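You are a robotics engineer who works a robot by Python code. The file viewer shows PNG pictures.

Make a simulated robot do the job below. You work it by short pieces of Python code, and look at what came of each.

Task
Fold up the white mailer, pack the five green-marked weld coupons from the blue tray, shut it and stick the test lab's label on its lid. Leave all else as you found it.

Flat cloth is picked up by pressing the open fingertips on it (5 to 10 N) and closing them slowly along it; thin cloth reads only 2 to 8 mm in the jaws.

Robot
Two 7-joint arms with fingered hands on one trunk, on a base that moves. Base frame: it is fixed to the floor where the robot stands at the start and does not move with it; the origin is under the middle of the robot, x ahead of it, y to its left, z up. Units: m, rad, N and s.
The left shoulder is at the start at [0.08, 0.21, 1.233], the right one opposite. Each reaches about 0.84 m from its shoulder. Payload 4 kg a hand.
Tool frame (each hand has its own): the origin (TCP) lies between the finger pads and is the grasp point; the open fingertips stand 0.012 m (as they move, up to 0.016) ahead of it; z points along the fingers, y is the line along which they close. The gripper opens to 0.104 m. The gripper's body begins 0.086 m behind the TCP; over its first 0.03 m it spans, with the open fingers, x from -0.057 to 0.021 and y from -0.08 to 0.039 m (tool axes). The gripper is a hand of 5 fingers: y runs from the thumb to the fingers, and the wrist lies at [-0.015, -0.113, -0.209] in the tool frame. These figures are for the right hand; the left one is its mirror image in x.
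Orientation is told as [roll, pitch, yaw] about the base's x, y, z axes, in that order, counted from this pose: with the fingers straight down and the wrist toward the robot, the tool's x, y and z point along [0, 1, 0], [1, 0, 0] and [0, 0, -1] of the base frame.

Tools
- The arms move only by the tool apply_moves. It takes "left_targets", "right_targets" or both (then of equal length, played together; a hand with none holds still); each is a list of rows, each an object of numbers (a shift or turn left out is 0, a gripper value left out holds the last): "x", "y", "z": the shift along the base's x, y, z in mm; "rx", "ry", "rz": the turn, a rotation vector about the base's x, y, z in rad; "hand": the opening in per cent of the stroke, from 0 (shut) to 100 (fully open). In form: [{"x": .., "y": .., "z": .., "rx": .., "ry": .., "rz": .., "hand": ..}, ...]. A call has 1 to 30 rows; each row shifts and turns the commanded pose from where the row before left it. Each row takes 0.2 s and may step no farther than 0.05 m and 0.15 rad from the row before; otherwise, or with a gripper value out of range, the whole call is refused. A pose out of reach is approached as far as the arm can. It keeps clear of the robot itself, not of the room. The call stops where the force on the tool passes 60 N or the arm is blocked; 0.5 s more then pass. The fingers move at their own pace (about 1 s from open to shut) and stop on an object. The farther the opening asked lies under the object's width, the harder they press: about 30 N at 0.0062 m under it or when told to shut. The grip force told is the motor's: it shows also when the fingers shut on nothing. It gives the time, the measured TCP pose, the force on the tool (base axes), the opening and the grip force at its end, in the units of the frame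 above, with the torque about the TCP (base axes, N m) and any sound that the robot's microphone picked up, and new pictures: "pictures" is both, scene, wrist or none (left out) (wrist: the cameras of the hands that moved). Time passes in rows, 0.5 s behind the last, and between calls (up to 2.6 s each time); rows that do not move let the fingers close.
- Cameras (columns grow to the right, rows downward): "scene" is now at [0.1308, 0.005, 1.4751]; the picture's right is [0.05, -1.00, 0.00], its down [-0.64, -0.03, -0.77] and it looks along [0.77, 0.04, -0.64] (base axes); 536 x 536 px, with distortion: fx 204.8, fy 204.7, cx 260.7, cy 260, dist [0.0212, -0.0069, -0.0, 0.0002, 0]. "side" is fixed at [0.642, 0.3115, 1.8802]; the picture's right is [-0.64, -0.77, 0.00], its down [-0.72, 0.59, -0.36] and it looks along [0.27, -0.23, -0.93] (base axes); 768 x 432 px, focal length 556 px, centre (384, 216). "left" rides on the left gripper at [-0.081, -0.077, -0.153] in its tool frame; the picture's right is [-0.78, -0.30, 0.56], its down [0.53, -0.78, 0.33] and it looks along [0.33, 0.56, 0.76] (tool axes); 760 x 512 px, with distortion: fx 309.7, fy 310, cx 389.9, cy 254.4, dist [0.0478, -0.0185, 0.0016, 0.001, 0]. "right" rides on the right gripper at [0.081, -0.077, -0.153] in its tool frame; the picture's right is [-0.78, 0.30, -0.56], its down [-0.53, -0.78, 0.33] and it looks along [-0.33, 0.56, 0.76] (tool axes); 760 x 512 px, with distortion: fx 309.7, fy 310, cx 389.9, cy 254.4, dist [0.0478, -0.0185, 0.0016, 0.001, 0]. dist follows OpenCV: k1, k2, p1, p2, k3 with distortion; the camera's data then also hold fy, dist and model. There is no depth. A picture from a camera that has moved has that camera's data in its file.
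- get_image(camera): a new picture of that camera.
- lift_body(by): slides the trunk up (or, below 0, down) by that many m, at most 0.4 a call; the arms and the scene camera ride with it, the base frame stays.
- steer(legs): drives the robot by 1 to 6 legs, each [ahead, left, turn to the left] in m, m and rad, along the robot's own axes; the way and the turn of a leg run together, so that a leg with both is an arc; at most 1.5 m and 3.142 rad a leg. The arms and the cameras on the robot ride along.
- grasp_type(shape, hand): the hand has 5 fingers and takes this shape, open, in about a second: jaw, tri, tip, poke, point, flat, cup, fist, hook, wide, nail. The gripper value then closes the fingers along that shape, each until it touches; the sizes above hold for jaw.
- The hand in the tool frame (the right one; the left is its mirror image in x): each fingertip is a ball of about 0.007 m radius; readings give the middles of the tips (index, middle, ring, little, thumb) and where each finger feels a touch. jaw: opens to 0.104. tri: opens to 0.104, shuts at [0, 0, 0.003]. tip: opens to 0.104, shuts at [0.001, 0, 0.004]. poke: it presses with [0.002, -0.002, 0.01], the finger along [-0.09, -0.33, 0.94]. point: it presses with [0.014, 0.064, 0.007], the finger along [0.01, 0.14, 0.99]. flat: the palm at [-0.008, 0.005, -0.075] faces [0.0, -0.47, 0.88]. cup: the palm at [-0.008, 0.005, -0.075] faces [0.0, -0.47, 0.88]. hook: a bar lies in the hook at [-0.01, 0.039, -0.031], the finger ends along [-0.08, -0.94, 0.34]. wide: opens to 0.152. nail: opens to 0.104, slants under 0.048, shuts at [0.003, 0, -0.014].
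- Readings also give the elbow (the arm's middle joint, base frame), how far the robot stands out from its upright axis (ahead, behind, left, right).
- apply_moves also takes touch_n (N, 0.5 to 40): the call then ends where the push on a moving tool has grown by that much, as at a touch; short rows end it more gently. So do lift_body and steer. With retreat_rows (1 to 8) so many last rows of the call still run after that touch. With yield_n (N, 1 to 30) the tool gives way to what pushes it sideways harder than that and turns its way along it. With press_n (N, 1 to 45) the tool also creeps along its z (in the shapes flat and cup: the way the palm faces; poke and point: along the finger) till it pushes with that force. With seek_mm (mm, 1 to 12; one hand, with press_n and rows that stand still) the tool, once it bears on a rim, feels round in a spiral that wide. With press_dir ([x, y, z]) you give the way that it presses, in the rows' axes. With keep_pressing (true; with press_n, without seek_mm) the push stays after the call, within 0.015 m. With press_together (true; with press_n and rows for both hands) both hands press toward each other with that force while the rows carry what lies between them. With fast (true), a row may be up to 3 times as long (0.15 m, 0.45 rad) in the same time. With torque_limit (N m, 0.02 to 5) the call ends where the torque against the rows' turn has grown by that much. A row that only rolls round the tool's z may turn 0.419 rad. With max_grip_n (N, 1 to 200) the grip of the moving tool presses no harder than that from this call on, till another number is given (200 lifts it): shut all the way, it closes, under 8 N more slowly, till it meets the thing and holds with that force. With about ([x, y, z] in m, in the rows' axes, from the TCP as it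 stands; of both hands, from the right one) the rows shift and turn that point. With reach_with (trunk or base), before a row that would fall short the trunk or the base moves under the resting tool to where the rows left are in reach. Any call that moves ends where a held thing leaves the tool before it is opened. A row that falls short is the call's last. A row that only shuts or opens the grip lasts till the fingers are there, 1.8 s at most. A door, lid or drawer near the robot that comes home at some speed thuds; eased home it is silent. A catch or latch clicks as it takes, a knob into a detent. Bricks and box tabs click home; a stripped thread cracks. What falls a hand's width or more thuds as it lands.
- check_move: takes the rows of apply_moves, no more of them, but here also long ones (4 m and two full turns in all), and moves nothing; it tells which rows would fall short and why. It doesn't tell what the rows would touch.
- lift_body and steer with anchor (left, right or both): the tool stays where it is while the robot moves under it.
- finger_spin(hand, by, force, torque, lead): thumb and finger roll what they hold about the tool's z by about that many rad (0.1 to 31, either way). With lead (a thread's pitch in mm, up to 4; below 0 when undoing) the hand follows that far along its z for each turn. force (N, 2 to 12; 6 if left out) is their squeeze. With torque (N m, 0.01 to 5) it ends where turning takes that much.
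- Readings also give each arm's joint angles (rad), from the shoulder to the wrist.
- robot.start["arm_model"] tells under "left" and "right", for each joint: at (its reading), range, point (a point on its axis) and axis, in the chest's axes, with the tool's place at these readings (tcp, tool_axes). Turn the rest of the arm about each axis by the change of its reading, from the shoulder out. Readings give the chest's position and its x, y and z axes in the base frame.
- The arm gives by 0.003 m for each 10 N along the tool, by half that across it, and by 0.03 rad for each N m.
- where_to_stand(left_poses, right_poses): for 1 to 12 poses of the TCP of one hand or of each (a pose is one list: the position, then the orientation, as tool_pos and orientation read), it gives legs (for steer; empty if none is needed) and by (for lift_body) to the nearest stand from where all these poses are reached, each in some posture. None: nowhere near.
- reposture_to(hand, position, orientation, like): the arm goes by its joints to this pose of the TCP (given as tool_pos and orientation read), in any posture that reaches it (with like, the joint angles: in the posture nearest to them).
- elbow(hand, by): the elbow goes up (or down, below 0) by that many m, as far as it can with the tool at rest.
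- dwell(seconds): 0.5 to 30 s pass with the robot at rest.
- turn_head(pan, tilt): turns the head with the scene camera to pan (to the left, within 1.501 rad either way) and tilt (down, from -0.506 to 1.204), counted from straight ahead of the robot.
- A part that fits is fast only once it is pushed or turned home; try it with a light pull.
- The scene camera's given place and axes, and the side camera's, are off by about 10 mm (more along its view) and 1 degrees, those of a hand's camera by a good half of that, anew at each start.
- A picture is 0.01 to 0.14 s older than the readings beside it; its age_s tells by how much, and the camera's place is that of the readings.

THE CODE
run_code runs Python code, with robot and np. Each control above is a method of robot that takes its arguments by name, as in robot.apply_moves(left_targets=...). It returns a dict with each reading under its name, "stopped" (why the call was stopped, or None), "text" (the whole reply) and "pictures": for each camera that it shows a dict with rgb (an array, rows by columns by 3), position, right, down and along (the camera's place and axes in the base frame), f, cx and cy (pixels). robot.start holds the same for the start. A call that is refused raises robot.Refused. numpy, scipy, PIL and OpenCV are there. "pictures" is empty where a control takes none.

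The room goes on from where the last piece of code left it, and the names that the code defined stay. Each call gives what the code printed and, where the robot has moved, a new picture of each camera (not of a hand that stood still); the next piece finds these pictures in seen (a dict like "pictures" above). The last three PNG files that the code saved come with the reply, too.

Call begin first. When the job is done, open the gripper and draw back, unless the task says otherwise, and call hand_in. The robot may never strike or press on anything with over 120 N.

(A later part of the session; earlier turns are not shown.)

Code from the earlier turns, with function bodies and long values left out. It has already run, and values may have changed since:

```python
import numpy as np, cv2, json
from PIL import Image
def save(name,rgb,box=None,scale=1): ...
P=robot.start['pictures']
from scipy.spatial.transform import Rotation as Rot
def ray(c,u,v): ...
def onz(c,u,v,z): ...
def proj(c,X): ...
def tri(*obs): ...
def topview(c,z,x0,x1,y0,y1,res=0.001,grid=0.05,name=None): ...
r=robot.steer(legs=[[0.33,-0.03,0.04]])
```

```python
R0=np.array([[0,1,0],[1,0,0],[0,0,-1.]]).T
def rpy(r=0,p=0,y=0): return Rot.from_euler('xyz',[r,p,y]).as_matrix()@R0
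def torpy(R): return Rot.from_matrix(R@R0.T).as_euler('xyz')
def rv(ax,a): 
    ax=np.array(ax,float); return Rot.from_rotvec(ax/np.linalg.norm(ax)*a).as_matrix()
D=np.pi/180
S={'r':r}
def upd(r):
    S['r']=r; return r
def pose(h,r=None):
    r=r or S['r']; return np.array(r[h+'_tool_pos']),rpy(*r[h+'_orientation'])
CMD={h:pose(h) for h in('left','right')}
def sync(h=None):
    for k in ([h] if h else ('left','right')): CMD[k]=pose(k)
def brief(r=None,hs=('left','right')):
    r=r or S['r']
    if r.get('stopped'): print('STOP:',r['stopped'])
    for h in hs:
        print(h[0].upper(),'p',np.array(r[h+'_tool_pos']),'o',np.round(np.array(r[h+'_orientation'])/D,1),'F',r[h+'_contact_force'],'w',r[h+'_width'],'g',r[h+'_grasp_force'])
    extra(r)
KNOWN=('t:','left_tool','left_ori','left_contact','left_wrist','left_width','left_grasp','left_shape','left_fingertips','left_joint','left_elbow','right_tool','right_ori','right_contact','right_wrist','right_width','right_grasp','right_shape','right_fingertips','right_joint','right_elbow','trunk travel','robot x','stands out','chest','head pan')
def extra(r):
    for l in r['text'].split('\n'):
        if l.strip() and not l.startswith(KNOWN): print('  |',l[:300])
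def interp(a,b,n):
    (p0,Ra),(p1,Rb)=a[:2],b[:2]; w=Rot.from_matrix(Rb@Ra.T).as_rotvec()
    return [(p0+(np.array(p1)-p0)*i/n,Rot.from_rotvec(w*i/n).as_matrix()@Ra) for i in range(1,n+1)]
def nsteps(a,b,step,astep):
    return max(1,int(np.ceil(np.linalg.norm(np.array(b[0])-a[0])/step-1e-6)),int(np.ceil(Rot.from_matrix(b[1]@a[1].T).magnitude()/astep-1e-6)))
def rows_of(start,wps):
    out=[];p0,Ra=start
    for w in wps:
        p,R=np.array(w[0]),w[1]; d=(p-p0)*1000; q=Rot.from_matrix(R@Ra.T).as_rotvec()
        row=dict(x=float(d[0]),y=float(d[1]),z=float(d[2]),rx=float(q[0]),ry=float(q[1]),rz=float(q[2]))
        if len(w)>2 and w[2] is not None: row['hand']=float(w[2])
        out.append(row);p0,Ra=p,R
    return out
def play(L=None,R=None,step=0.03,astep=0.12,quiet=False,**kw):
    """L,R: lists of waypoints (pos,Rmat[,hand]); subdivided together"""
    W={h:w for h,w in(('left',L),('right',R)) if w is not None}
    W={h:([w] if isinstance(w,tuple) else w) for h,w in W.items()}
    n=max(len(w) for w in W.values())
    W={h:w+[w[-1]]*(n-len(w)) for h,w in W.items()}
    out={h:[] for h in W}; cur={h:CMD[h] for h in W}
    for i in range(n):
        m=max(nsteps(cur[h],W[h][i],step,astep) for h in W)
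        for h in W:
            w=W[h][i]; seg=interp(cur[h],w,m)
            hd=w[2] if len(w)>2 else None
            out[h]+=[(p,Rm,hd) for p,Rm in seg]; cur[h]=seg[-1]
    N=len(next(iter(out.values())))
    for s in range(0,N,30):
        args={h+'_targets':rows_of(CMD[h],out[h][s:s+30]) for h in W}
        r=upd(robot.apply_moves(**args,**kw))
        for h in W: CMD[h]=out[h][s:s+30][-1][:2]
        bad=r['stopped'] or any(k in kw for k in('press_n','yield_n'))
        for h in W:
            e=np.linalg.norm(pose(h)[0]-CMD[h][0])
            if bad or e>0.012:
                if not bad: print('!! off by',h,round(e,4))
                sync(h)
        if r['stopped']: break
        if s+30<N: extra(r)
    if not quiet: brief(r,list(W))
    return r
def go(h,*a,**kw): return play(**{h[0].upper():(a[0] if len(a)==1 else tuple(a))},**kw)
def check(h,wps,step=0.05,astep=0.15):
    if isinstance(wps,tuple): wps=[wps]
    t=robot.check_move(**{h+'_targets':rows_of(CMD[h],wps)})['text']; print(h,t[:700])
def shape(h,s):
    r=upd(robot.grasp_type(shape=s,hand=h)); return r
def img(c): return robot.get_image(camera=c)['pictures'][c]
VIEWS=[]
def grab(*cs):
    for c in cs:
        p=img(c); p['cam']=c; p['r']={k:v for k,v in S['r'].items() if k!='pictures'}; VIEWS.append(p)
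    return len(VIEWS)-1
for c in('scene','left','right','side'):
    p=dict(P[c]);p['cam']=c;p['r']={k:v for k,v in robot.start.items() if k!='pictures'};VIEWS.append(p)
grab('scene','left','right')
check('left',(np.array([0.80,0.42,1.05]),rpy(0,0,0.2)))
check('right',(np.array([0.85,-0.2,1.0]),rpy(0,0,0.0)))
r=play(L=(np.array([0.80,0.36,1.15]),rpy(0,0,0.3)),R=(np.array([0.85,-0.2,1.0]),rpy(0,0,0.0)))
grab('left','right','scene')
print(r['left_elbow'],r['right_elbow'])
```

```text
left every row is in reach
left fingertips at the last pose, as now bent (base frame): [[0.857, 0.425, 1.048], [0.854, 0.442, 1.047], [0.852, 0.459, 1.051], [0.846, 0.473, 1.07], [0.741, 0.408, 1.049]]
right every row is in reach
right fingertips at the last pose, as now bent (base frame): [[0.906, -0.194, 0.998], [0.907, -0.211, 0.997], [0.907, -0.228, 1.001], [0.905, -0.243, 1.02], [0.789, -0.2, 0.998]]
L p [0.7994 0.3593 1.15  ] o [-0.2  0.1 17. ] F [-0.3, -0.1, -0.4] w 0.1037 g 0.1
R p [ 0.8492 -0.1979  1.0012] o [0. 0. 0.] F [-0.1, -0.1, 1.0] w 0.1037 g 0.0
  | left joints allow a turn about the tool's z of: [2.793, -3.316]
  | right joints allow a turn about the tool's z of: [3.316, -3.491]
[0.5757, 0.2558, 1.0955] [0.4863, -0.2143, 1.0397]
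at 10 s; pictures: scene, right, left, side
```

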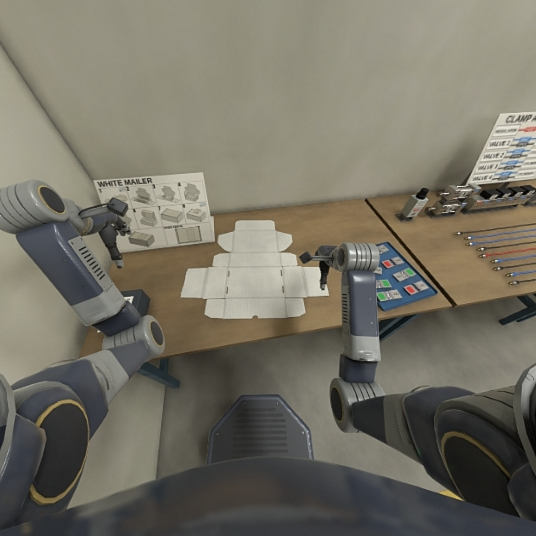

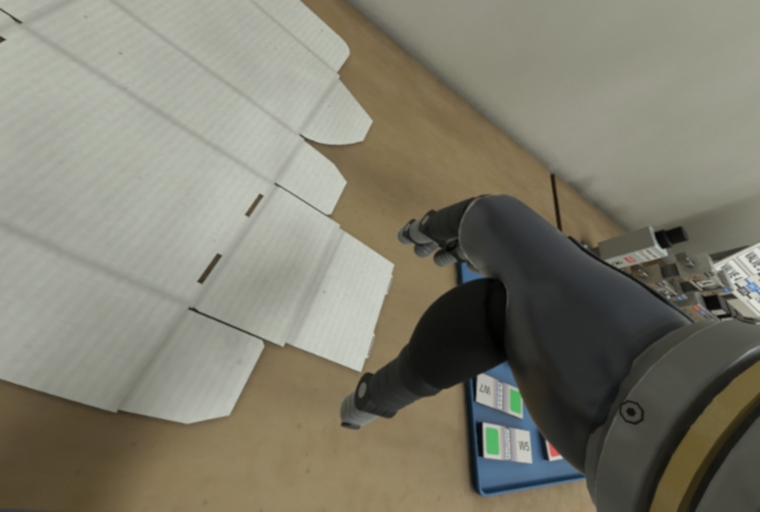

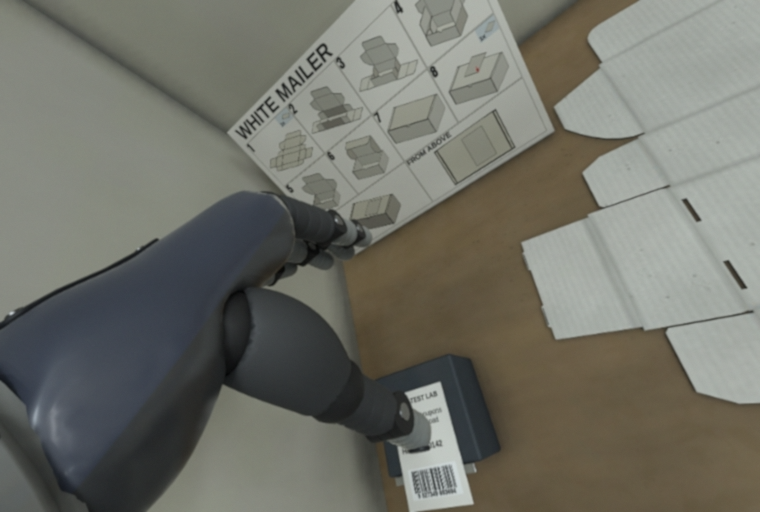

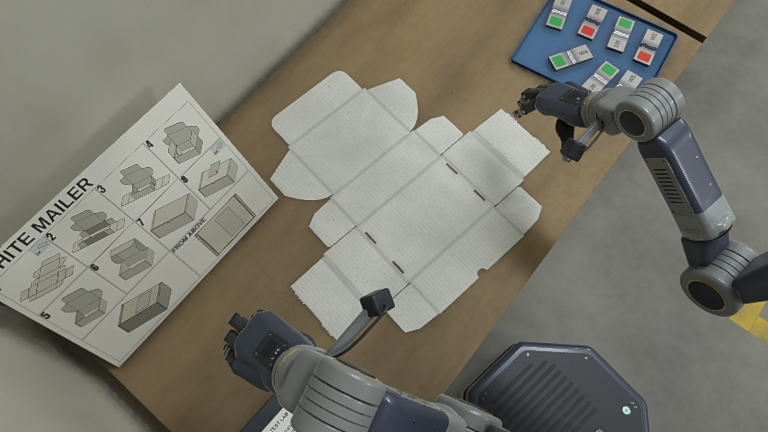

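```python
r=play(L=(np.array([0.93,0.33,1.07]),rpy(0,-0.65,-0.15)),R=(np.array([0.80,-0.25,0.93]),rpy(0,-0.5,0.9)))
i=grab('left','right')
save('a.png',VIEWS[i-1]['rgb'],scale=2)
save('b.png',VIEWS[i]['rgb'],(0,0,600,460),scale=2.5)
print(r['left_elbow'],r['right_elbow'])
```

```text
L p [0.9279 0.3303 1.0722] o [  0.2 -37.   -8.8] F [0.4, 0.6, -0.2] w 0.1037 g 0.0
R p [ 0.7972 -0.2493  0.9313] o [ -0.1 -28.6  51.6] F [-0.2, -0.1, -0.2] w 0.1037 g 0.0
  | left joints allow a turn about the tool's z of: [2.793, -4.189]
  | right joints allow a turn about the tool's z of: [3.142, -2.269]
[0.4909, 0.2223, 1.0495] [0.4528, -0.2262, 1.0328]
at 13 s; pictures: scene, right, left, side, a.png, b.png
```

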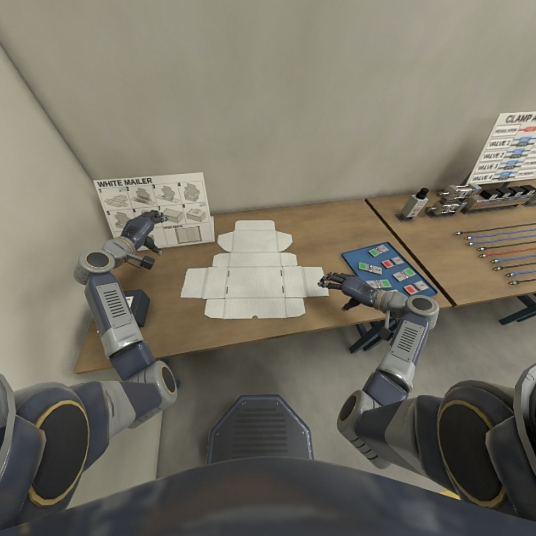

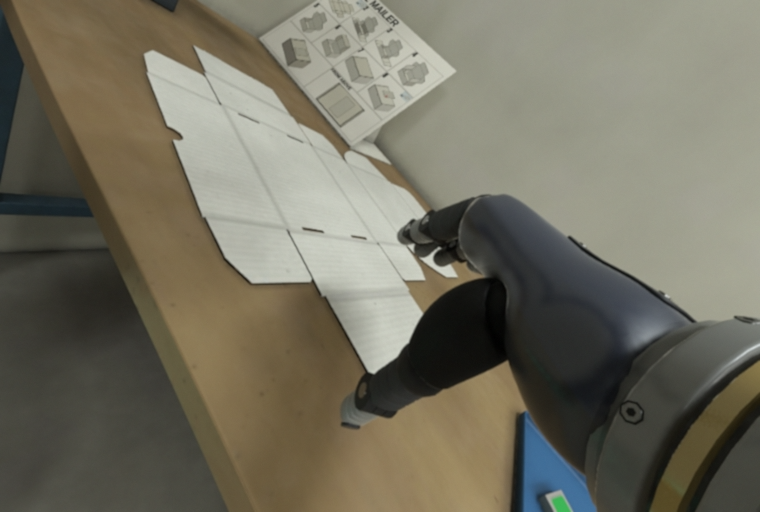

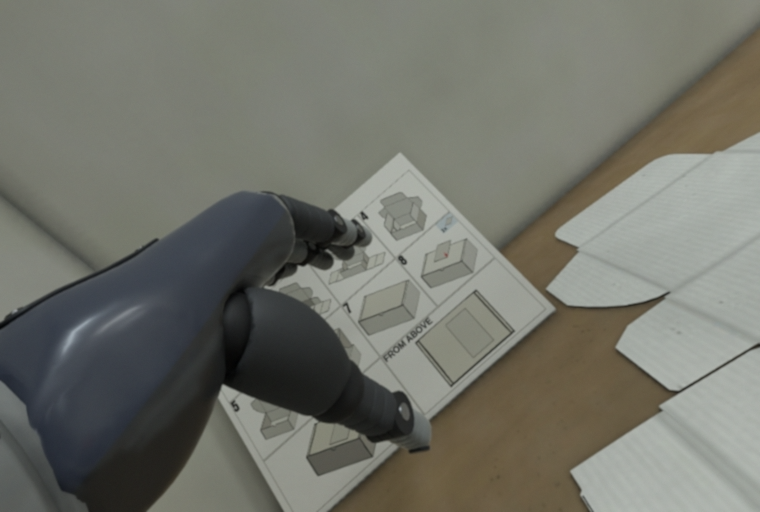

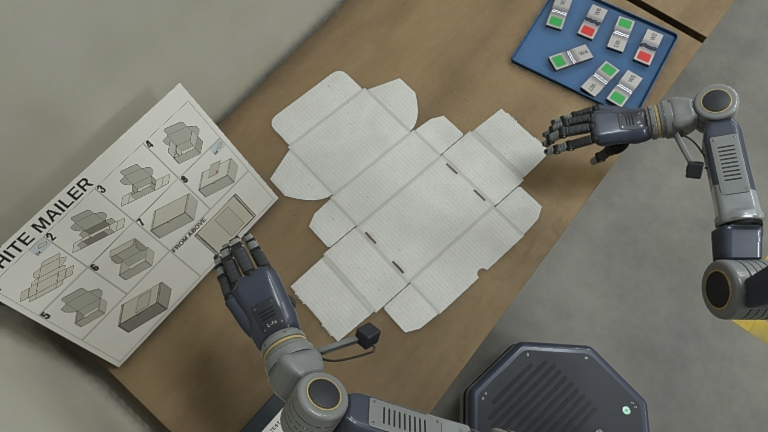

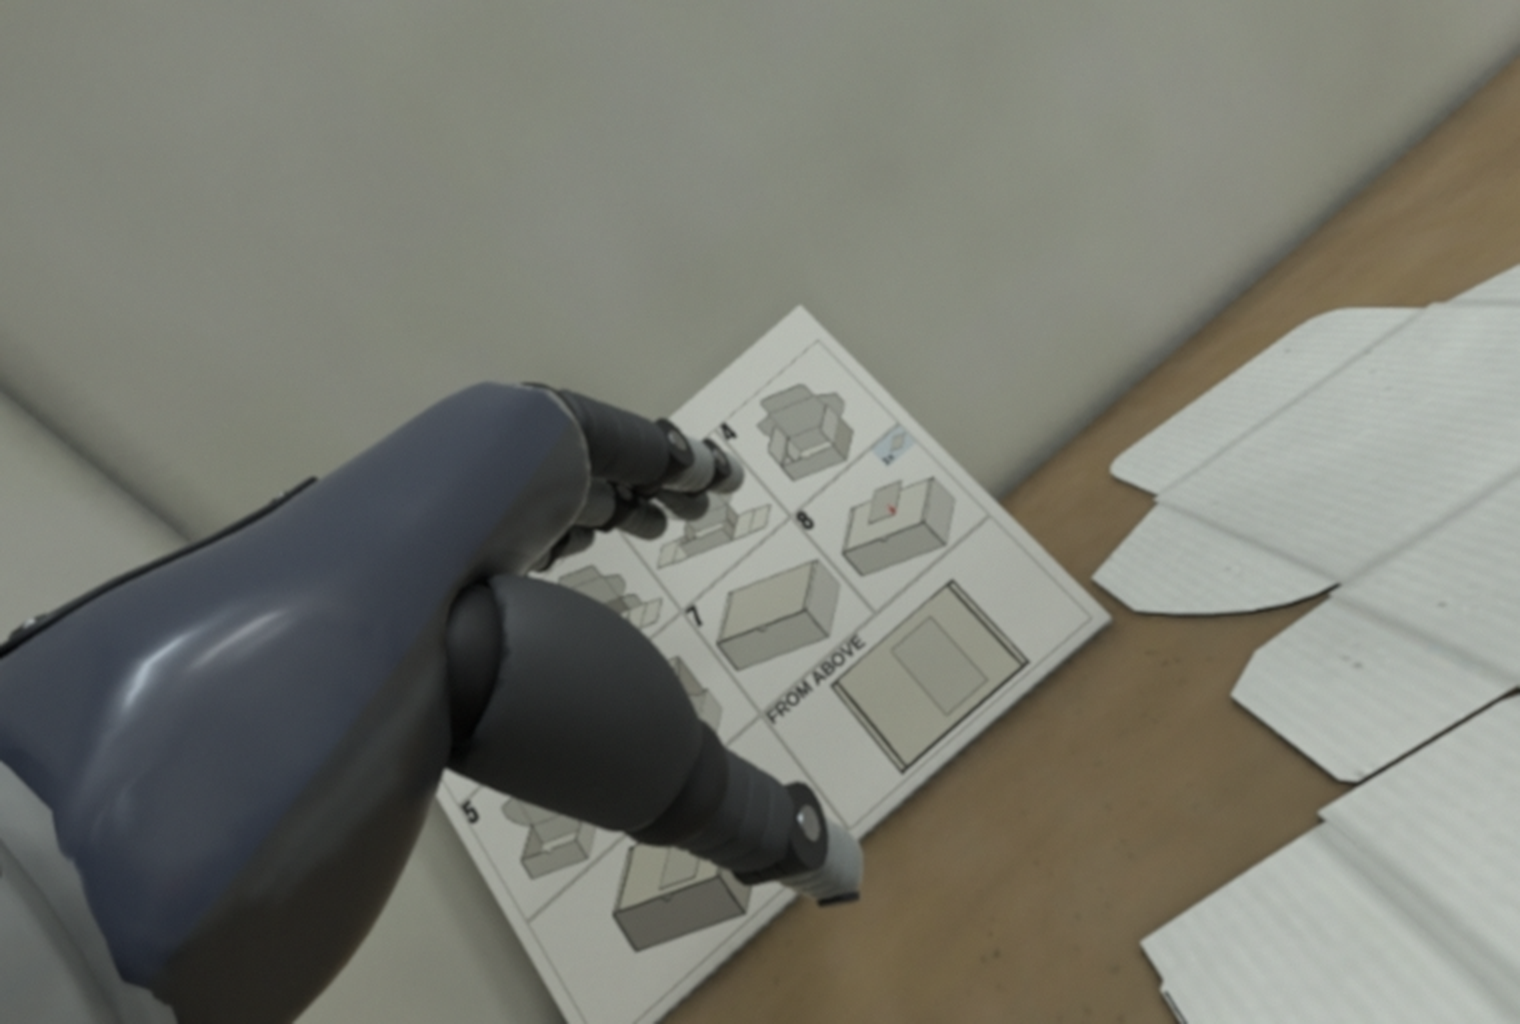

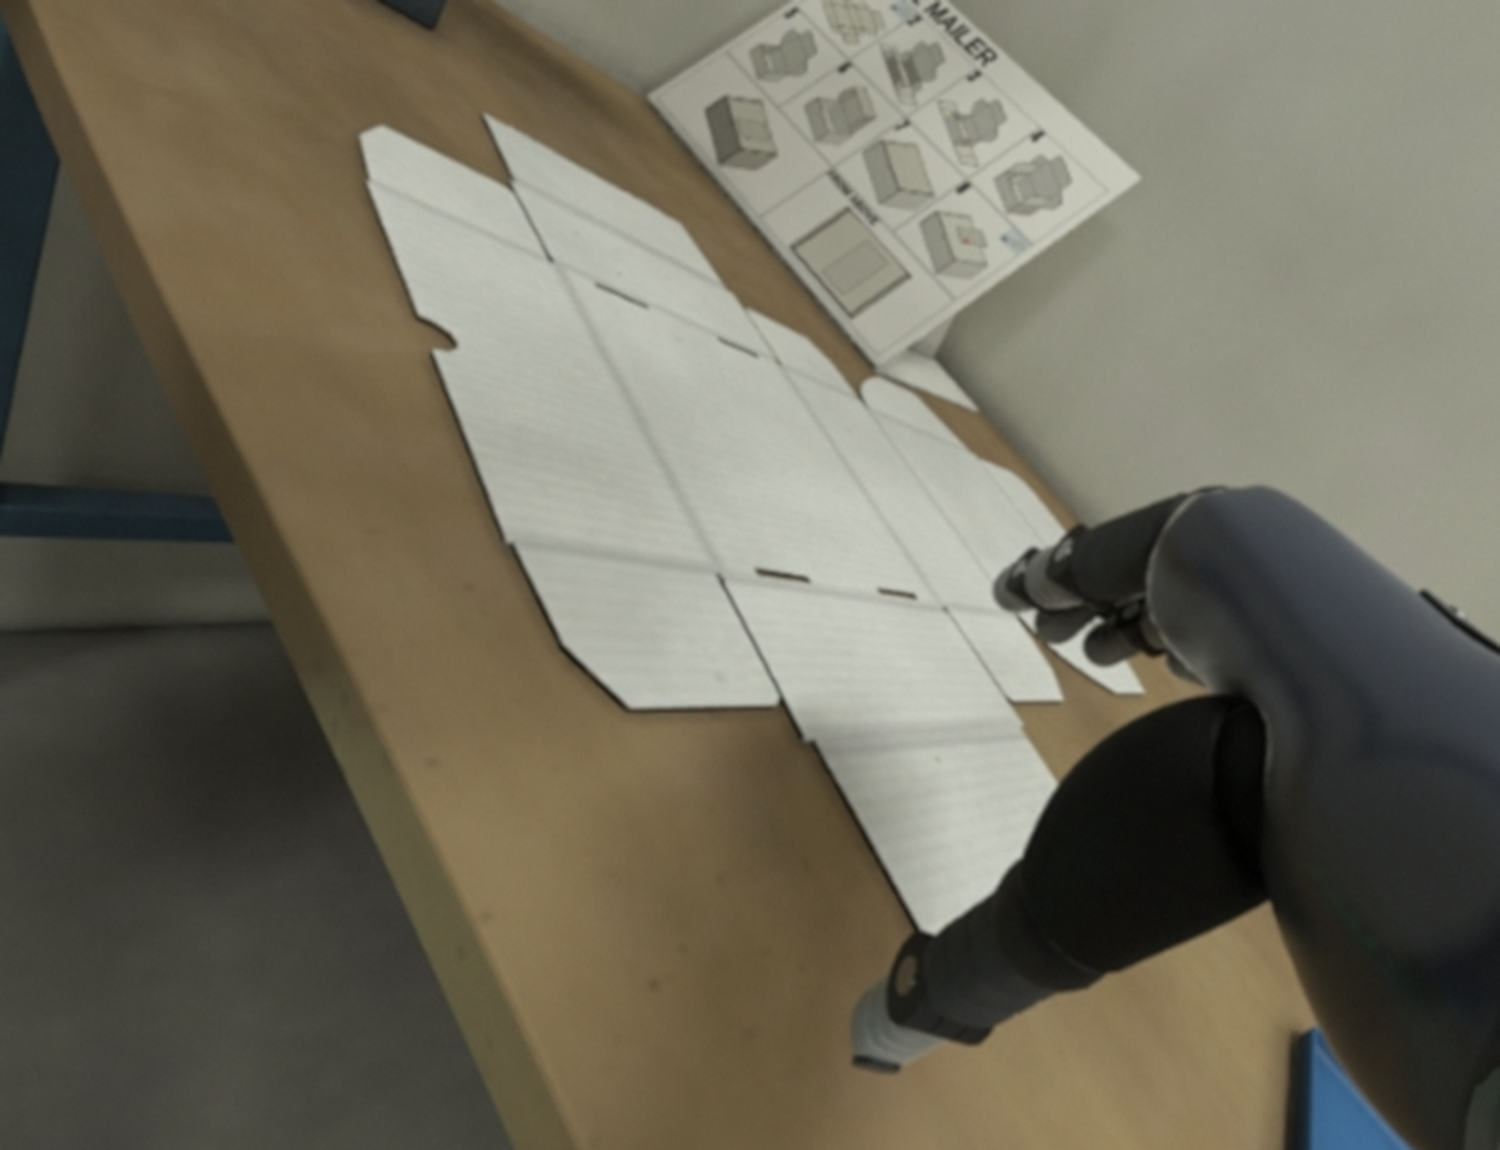

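```python
r=play(L=[(np.array([0.85,0.30,1.07]),rpy(0,-0.4,-0.15)),(np.array([0.83,0.24,0.98]),rpy(0,-0.4,-0.8))],R=[(np.array([0.80,-0.25,1.05]),rpy(0,-0.3,0.6)),(np.array([0.88,-0.22,1.08]),rpy(0,-0.1,0.7))],quiet=True)
grab('left','right','scene')
r=play(L=(np.array([0.86,0.22,1.08]),rpy(0,-0.1,-0.7)),R=(np.array([0.98,-0.16,1.02]),rpy(0,-0.2,0.3)),quiet=True)
grab('left','right')
r=play(L=(np.array([0.98,0.14,1.02]),rpy(0,-0.2,-0.3)),R=(np.array([0.80,-0.22,1.0]),rpy(0,-0.1,0.0)),quiet=True)
grab('left','right')
r=play(L=(np.array([0.78,0.20,1.0]),rpy(0,-0.1,0.0)),R=(np.array([0.80,-0.25,1.1]),rpy(0,-0.1,0.3)),quiet=True)
grab('left','right')
r=play(L=(np.array([0.80,0.30,1.1]),rpy(0,-0.2,-0.2)),R=(np.array([0.80,-0.30,1.1]),rpy(0,-0.2,0.2)))
robot.turn_head(pan=0.0,tilt=0.7)
grab('left','right','scene')
ims=[topview(v,0.862,0.68,1.3,-0.32,0.34,res=0.0025,grid=0) for v in VIEWS]
while len(ims)%6: ims.append(ims[0]*0)
Image.fromarray(np.vstack([np.hstack(ims[i:i+6]) for i in range(0,len(ims),6)])).save('a.png')
print([(i,v['cam']) for i,v in enumerate(VIEWS)])
```

```text
L p [0.798  0.3011 1.0993] o [ -0.2 -11.2 -11.6] F [-0.5, -0.1, -0.9] w 0.1037 g 0.0
R p [ 0.7981 -0.3     1.0993] o [ -0.1 -11.5  11.6] F [0.1, 1.3, 0.1] w 0.1037 g 0.0
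  | left joints allow a turn about the tool's z of: [3.316, -4.189]
  | right joints allow a turn about the tool's z of: [4.189, -3.491]
[(0, 'scene'), (1, 'left'), (2, 'right'), (3, 'side'), (4, 'scene'), (5, 'left'), (6, 'right'), (7, 'left'), (8, 'right'), (9, 'scene'), (10, 'left'), (11, 'right'), (12, 'left'), (13, 'right'), (14, 'scene'), (15, 'left'), (16, 'right'), (17, 'left'), (18, 'right'), (19, 'left'), (20, 'right'), (21, 'left'), (22, 'right'), (23, 'scene')]
at 25 s; pictures: scene, right, left, side, a.png
```

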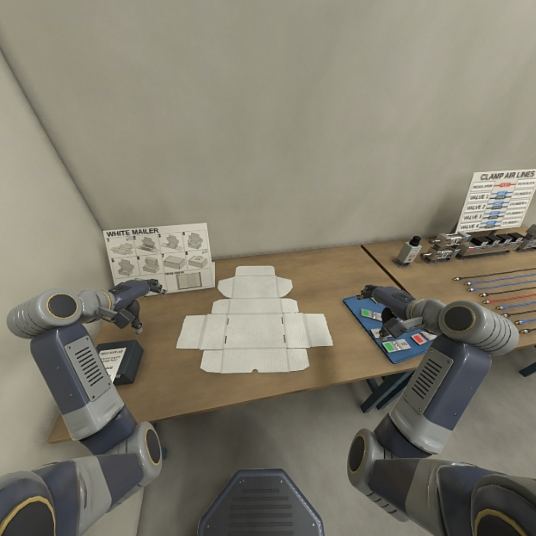

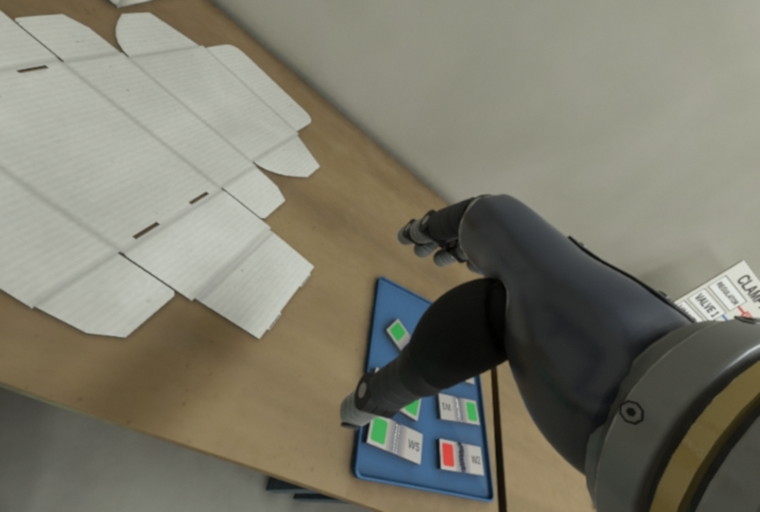

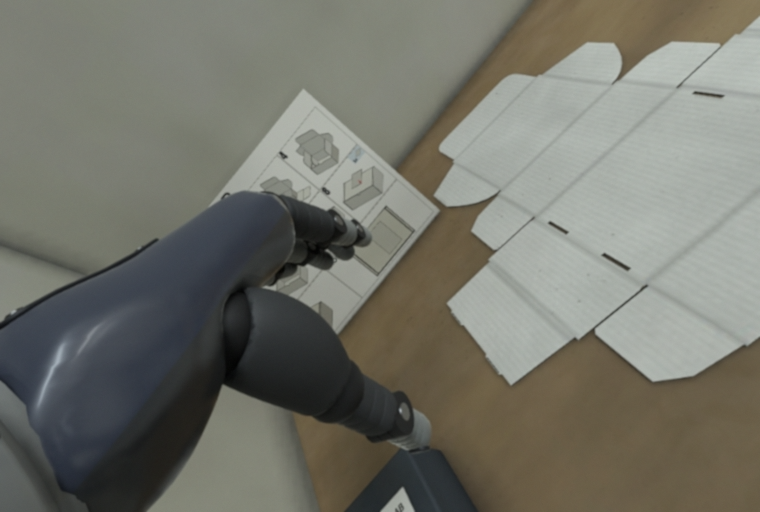

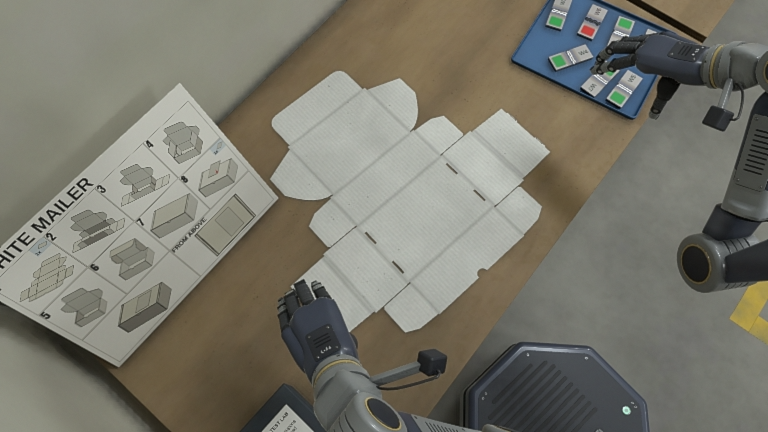

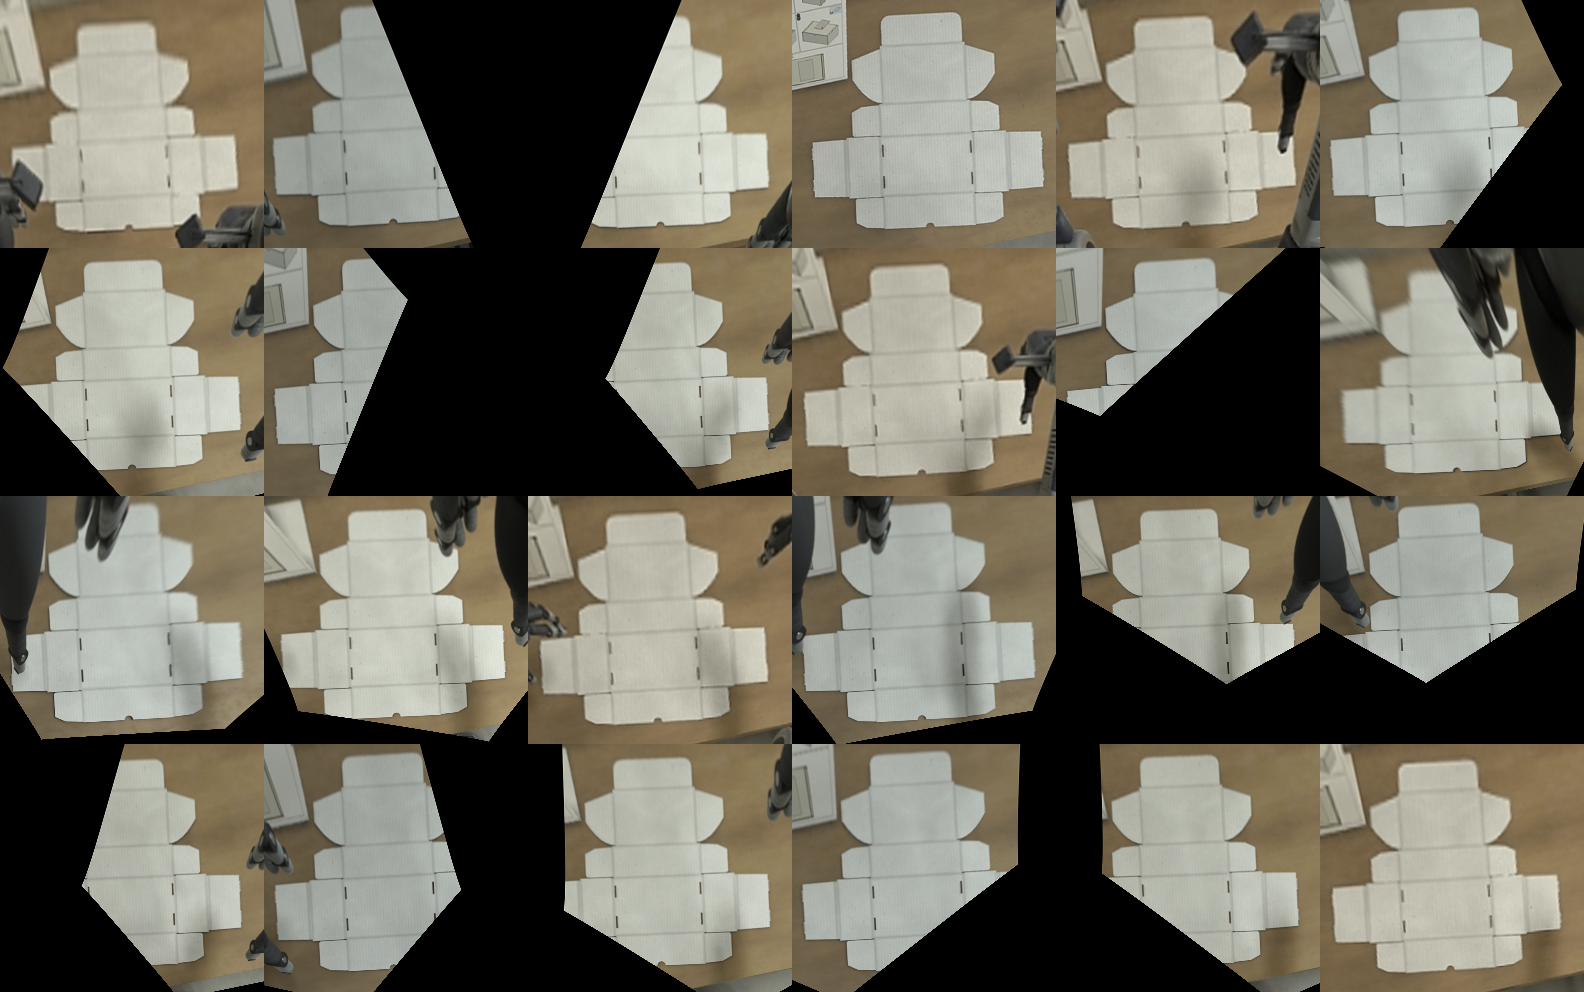

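```python
from scipy.optimize import least_squares
CAL={k:np.zeros(6) for k in('scene','left','right','side')}
def fix(c,cam=None,cal=None):
    cam=cam or c['cam']; q=(cal or CAL)[cam]
    A=np.stack([c['right'],c['down'],c['along']],1).astype(float)
    U,_,Vt=np.linalg.svd(A);A=U@Vt
    B=A@Rot.from_rotvec(q[3:]).as_matrix()
    d=dict(c);d['position']=np.array(c['position'])+A@q[:3];d['right'],d['down'],d['along']=B.T
    return d
fp=[(536,477),(539,555),(755,466),(758,545),(654,662),(470,657),(469,597),(836,641),(834,582),(361,457),(366,592),(930,429),(936,566),(459,382),(461,442),(824,366),(826,425),(459,252),(813,234),(532,358),(748,349),(536,145),(727,136),(530,220),(740,210)]
PTS=np.array([[1.4-r_*.001,0.65-c_*.001] for c_,r_ in fp]); z0=0.865
def gray(im): return im[...,2].astype(np.float32)
def patch(c,p,z,hw): return gray(topview(c,z,p[0]-hw-0.0005,p[0]+hw,p[1]-hw-0.0005,p[1]+hw,res=0.001,grid=0))
side0=VIEWS[3]
refpx=[proj(side0,[*p,z0])[0] for p in PTS]
for it,sr in enumerate((0.03,0.012,0.006)):
    obs=[(3,j,refpx[j]) for j in range(len(PTS))]
    sc=fix(side0)
    for j in range(len(PTS)):
        pr=onz(sc,*refpx[j],z0)
        T=patch(sc,pr,z0,0.022)
        for i,v in enumerate(VIEWS):
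            if i==3: continue
            c=fix(v); uv=proj(c,pr)[0]; H,W_=v['rgb'].shape[:2]
            if not(15<uv[0]<W_-15 and 15<uv[1]<H-15) or (pr-c['position'])@c['along']<0.05: continue
            I=patch(c,pr,z0,0.022+sr)
            if (I<5).mean()>0.02: continue
            m=cv2.matchTemplate(I,T,cv2.TM_CCOEFF_NORMED); _,mx,_,(a,b)=cv2.minMaxLoc(m)
            if mx<(0.75 if j<4 else 0.93) or a in(0,m.shape[1]-1) or b in(0,m.shape[0]-1): continue
            sa=0.5*(m[b,a-1]-m[b,a+1])/(m[b,a-1]-2*mx+m[b,a+1]); sb=0.5*(m[b-1,a]-m[b+1,a])/(m[b-1,a]-2*mx+m[b+1,a])
            q=pr+np.array([sr-(b+sb)*.001,sr-(a+sa)*.001,0])
            obs.append((i,j,proj(c,q)[0]))
    byv={}
    for i,j,uv in obs: byv.setdefault(i,[]).append((j,uv))
    keys=list(CAL)
    def res(x):
        cal={k:x[6*n:6*n+6] for n,k in enumerate(keys)}; z=x[24]; pts=np.c_[x[25:].reshape(-1,2),np.full(len(PTS),z)]
        out=[]
        for i,l in byv.items():
            out.append((proj(fix(VIEWS[i],cal=cal),pts[[j for j,_ in l]])-np.array([u for _,u in l])).ravel())
        out.append(x[:24]/np.tile([.01,.01,.01,.017,.017,.017],4)*0.5)
        return np.concatenate(out)
    x0=np.r_[np.concatenate([CAL[k] for k in keys]),z0,PTS.ravel()]
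    s=least_squares(res,x0,loss='soft_l1',f_scale=0.7,x_scale=0.01)
    CAL={k:s.x[6*n:6*n+6] for n,k in enumerate(keys)}; z0=s.x[24]; PTS=s.x[25:].reshape(-1,2)
    print(len(obs),np.median(abs(s.fun)),np.sqrt(np.mean(s.fun**2)),z0)
print(CAL); print(PTS[:5])
```

```text
347 0.17764818939575377 1.8815392373642263 0.8533470748090388
396 0.1543312008419157 0.4655805834606634 0.853207897014898
401 0.15510587178437163 0.46940190578956575 0.85312466992385
{'scene': array([-0.0056,  0.008 , -0.0029,  0.0125,  0.0138,  0.0042]), 'left': array([ 0.0066, -0.0003,  0.0078,  0.0015,  0.0053,  0.0054]), 'right': array([ 0.0021,  0.    , -0.0091, -0.0045, -0.0031, -0.0081]), 'side': array([-0.0055,  0.0013,  0.0035, -0.0067, -0.0128, -0.0023])}
[[ 0.9316  0.1322]
 [ 0.8529  0.1285]
 [ 0.943  -0.087 ]
 [ 0.8634 -0.0905]
 [ 0.7463  0.0128]]
at 25 s; pictures: none, as the robot has not moved
```

```python
ZT=0.853
BOX=dict(x=0.8977,y=0.0208,yaw=2.8*D)
def B2W(p,b=None):
    b=b or BOX; p=np.array(p,float); return p@rv([0,0,1],b['yaw']).T+np.array([b['x'],b['y'],ZT])
def W2B(p,b=None):
    b=b or BOX; return (np.array(p,float)-np.array([b['x'],b['y'],ZT]))@rv([0,0,1],b['yaw'])
def boxview(c,u0,u1,v0,v1,res=0.0005,w=0,grid=0.02):
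    us=np.arange(u1,u0,-res); vs=np.arange(v1,v0,-res); U,V=np.meshgrid(us,vs,indexing='ij')
    pts=B2W(np.stack([U.ravel(),V.ravel(),np.full(U.size,w)],1)); uv=proj(c,pts).astype(np.float32)
    uv[((pts-c['position'])@c['along'])/np.linalg.norm(pts-c['position'],axis=1)<0.45]=-10
    im=cv2.remap(np.ascontiguousarray(c['rgb']),uv[:,0].reshape(U.shape),uv[:,1].reshape(U.shape),cv2.INTER_CUBIC)
    if grid:
        ov=im.copy()
        for x in np.arange(np.ceil(u0/grid)*grid,u1,grid):
            k=int(round((u1-x)/res)); cv2.line(ov,(0,k),(im.shape[1],k),(255,0,0),1); cv2.putText(im,'%d'%round(x*1000),(0,k-2),0,0.4,(255,255,0),1);cv2.putText(ov,'%d'%round(x*1000),(0,k-2),0,0.4,(255,255,0),1)
        for y in np.arange(np.ceil(v0/grid)*grid,v1,grid):
            k=int(round((v1-y)/res)); cv2.line(ov,(k,0),(k,im.shape[0]),(255,0,0),1); cv2.putText(im,'%d'%round(y*1000),(k+2,10),0,0.4,(255,255,0),1);cv2.putText(ov,'%d'%round(y*1000),(k+2,10),0,0.4,(255,255,0),1)
        im=cv2.addWeighted(im,0.85,ov,0.15,0)
    return im
Image.fromarray(boxview(fix(VIEWS[3]),-0.17,0.39,-0.30,0.30,res=0.0005)).save('a.png')
Image.fromarray(boxview(fix(VIEWS[13]),-0.17,0.17,-0.30,0.03,res=0.00033)).save('b.png')
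```

```text
at 25 s; pictures: a.png, b.png
```

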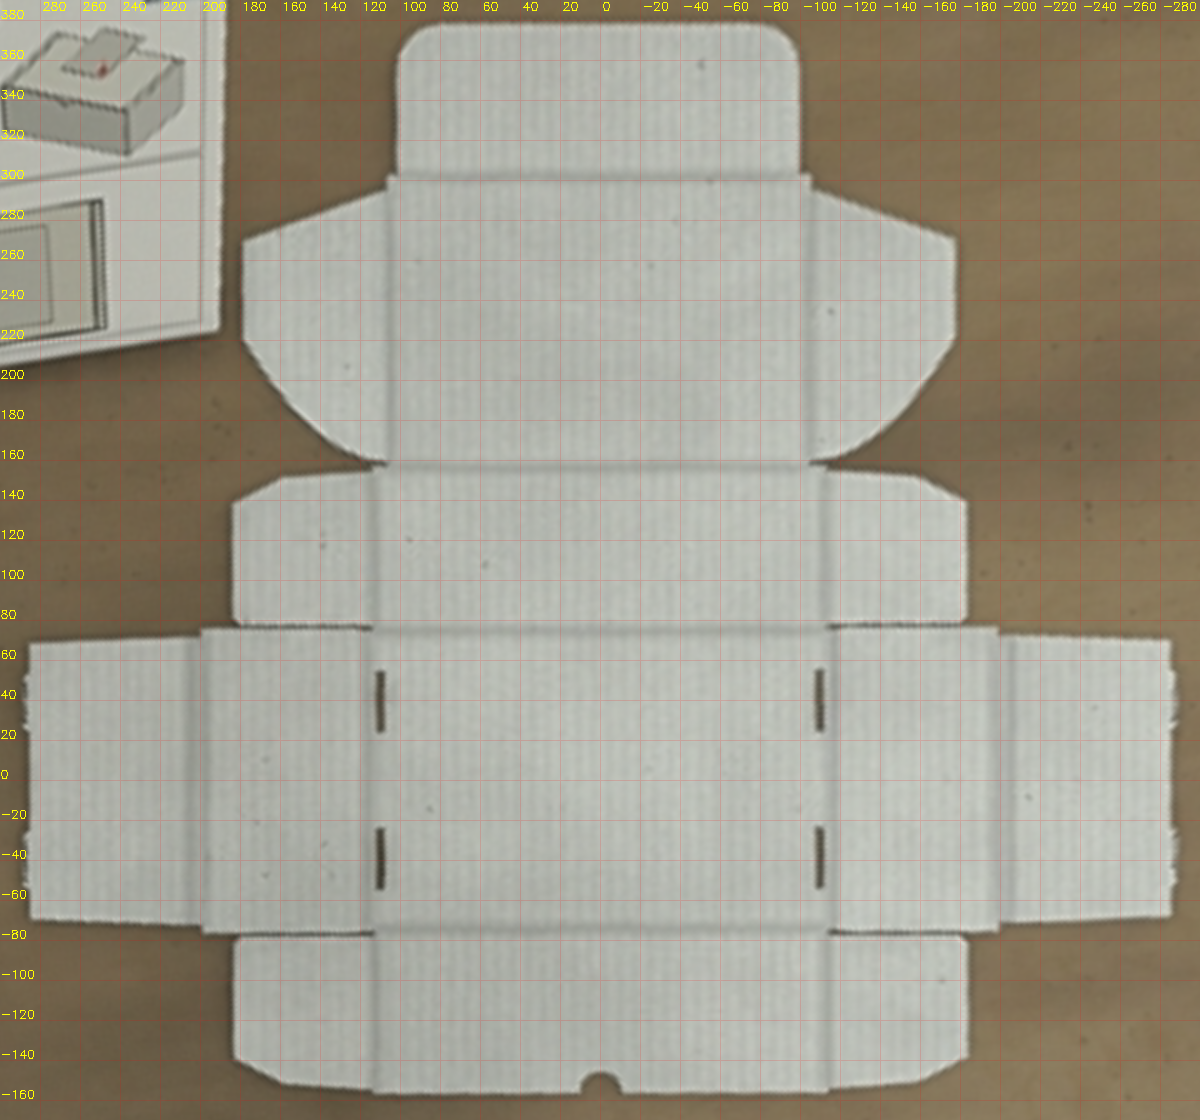

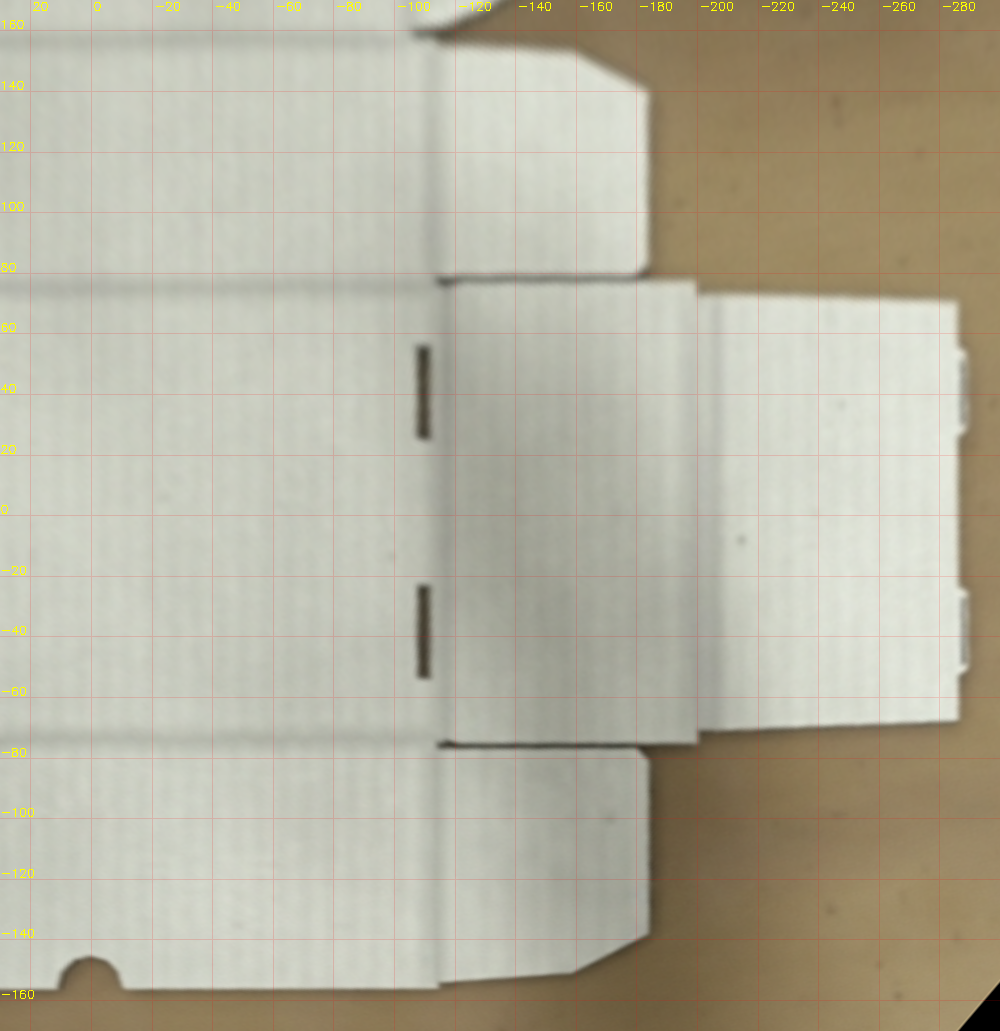

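```python
def cam(c):
    p=img(c); p['cam']=c; return fix(p)
def crop_at(c,X,half,out=400):
    uv=proj(c,X)[0]; d=(np.array(X)-c['position'])@c['along']; hp=half*c['f']/d
    M=np.array([[out/2/hp,0,out/2-uv[0]*out/2/hp],[0,out/2/hp,out/2-uv[1]*out/2/hp]])
    return cv2.warpAffine(np.ascontiguousarray(c['rgb']),M,(out,out),flags=cv2.INTER_CUBIC)
def virt(c,X,half,out=400,up=(0,0,1),draw=None):
    """upright virtual pinhole view centred on X"""
    X=np.array(X,float);a=X-c['position'];d=np.linalg.norm(a);a/=d
    if abs(a@np.array(up))>0.9: up=(1,0,0)
    rt=np.cross(a,up);rt/=np.linalg.norm(rt);dn=np.cross(a,rt)
    g=(np.arange(out)-out/2)/(out/2)*half; U,V=np.meshgrid(g,g)
    pts=X+U.reshape(-1,1)*rt+V.reshape(-1,1)*dn; uv=proj(c,pts).astype(np.float32)
    uv[((pts-c['position'])@c['along'])/np.linalg.norm(pts-c['position'],axis=1)<0.45]=-10
    im=cv2.remap(np.ascontiguousarray(c['rgb']),uv[:,0].reshape(U.shape),uv[:,1].reshape(U.shape),cv2.INTER_CUBIC)
    vc=dict(position=c['position'],right=rt,down=dn,along=a,f=d*out/2/half,cx=out/2,cy=out/2,rgb=im)
    return vc
def tile(ims,n,name):
    ims=list(ims)
    while len(ims)%n: ims.append(ims[0]*0)
    Image.fromarray(np.vstack([np.hstack(ims[i:i+n]) for i in range(0,len(ims),n)])).save(name)
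r=play(L=(np.array([0.88,0.14,1.06]),rpy(0,-0.6,-0.9)),R=(np.array([0.86,-0.08,1.06]),rpy(0,0,0.0)))
ims=[];TIPS={}
for s_,hd in (('nail',100),('nail',45),('nail',20),('nail',0),('poke',None),('point',None),('flat',None),('tip',0),('jaw',0),('hook',None),('wide',None),('fist',None)):
    if S['r']['right_shape']!=s_: shape('right',s_)
    if hd is not None: go('right',[(*CMD['right'],hd)]*2,quiet=True)
    TIPS[s_,hd]=np.array(S['r']['right_fingertips']); print(s_,hd,S['r']['right_width'],np.round(TIPS[s_,hd]*1000).astype(int).tolist())
    v=virt(cam('left'),pose('right')[0]+[0,0,0.045],0.11); cv2.putText(v['rgb'],f'{s_} {hd}',(5,20),0,0.7,(255,255,0),2); ims.append(v['rgb'])
tile(ims,4,'a.png')
```

```text
L p [0.8779 0.14   1.0593] o [ -0.2 -34.4 -51.7] F [-1.3, -0.2, 0.3] w 0.1037 g 0.1
R p [ 0.857  -0.08    1.0595] o [0.  0.1 0.2] F [-0.1, -0.9, 0.6] w 0.1037 g 0.0
  | left joints allow a turn about the tool's z of: [2.443, -4.712]
  | right joints allow a turn about the tool's z of: [2.793, -3.491]
nail 100 0.0989 [[0, 58, 2], [-10, -4, -46], [-25, -7, -55], [-37, -8, -62], [0, -60, 2]]
nail 45 0.0479 [[1, 30, -14], [-10, -4, -46], [-25, -7, -55], [-37, -8, -62], [1, -30, -15]]
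nail 20 0.0203 [[4, 18, -14], [-10, -4, -46], [-25, -7, -55], [-37, -8, -62], [2, -18, -15]]
nail 0 0.0 [[5, 4, -14], [-9, -3, -49], [-25, -6, -58], [-35, -8, -64], [3, -7, -16]]
poke None 0.0 [[3, 4, 4], [-9, -4, -45], [-25, -8, -49], [-38, -9, -59], [12, 0, -37]]
point None 0.0961 [[13, 63, 0], [-10, -8, -55], [-25, -10, -60], [-38, -10, -63], [19, 33, -27]]
flat None 0.0961 [[11, 94, -21], [-11, 100, -13], [-32, 89, -15], [-56, 68, -29], [43, 56, -47]]
tip 0 0.0 [[2, 3, 5], [-9, -3, -50], [-25, -7, -58], [-37, -8, -64], [-3, -6, 3]]
jaw 0 0.0001 [[5, 4, 4], [-11, 2, 2], [-27, 4, 0], [-43, 43, -12], [0, -5, 3]]
hook None 0.04 [[9, 36, -14], [-11, 40, -8], [-28, 32, -16], [-48, 25, -28], [48, 49, -42]]
wide None 0.1273 [[6, 82, -14], [-11, 78, -11], [-28, 80, -15], [-46, 73, -33], [5, -78, -11]]
fist None 0.0 [[7, -6, -56], [-10, -8, -51], [-24, -10, -57], [-38, -9, -61], [20, 21, -19]]
at 53 s; pictures: scene, right, left, side, a.png
```

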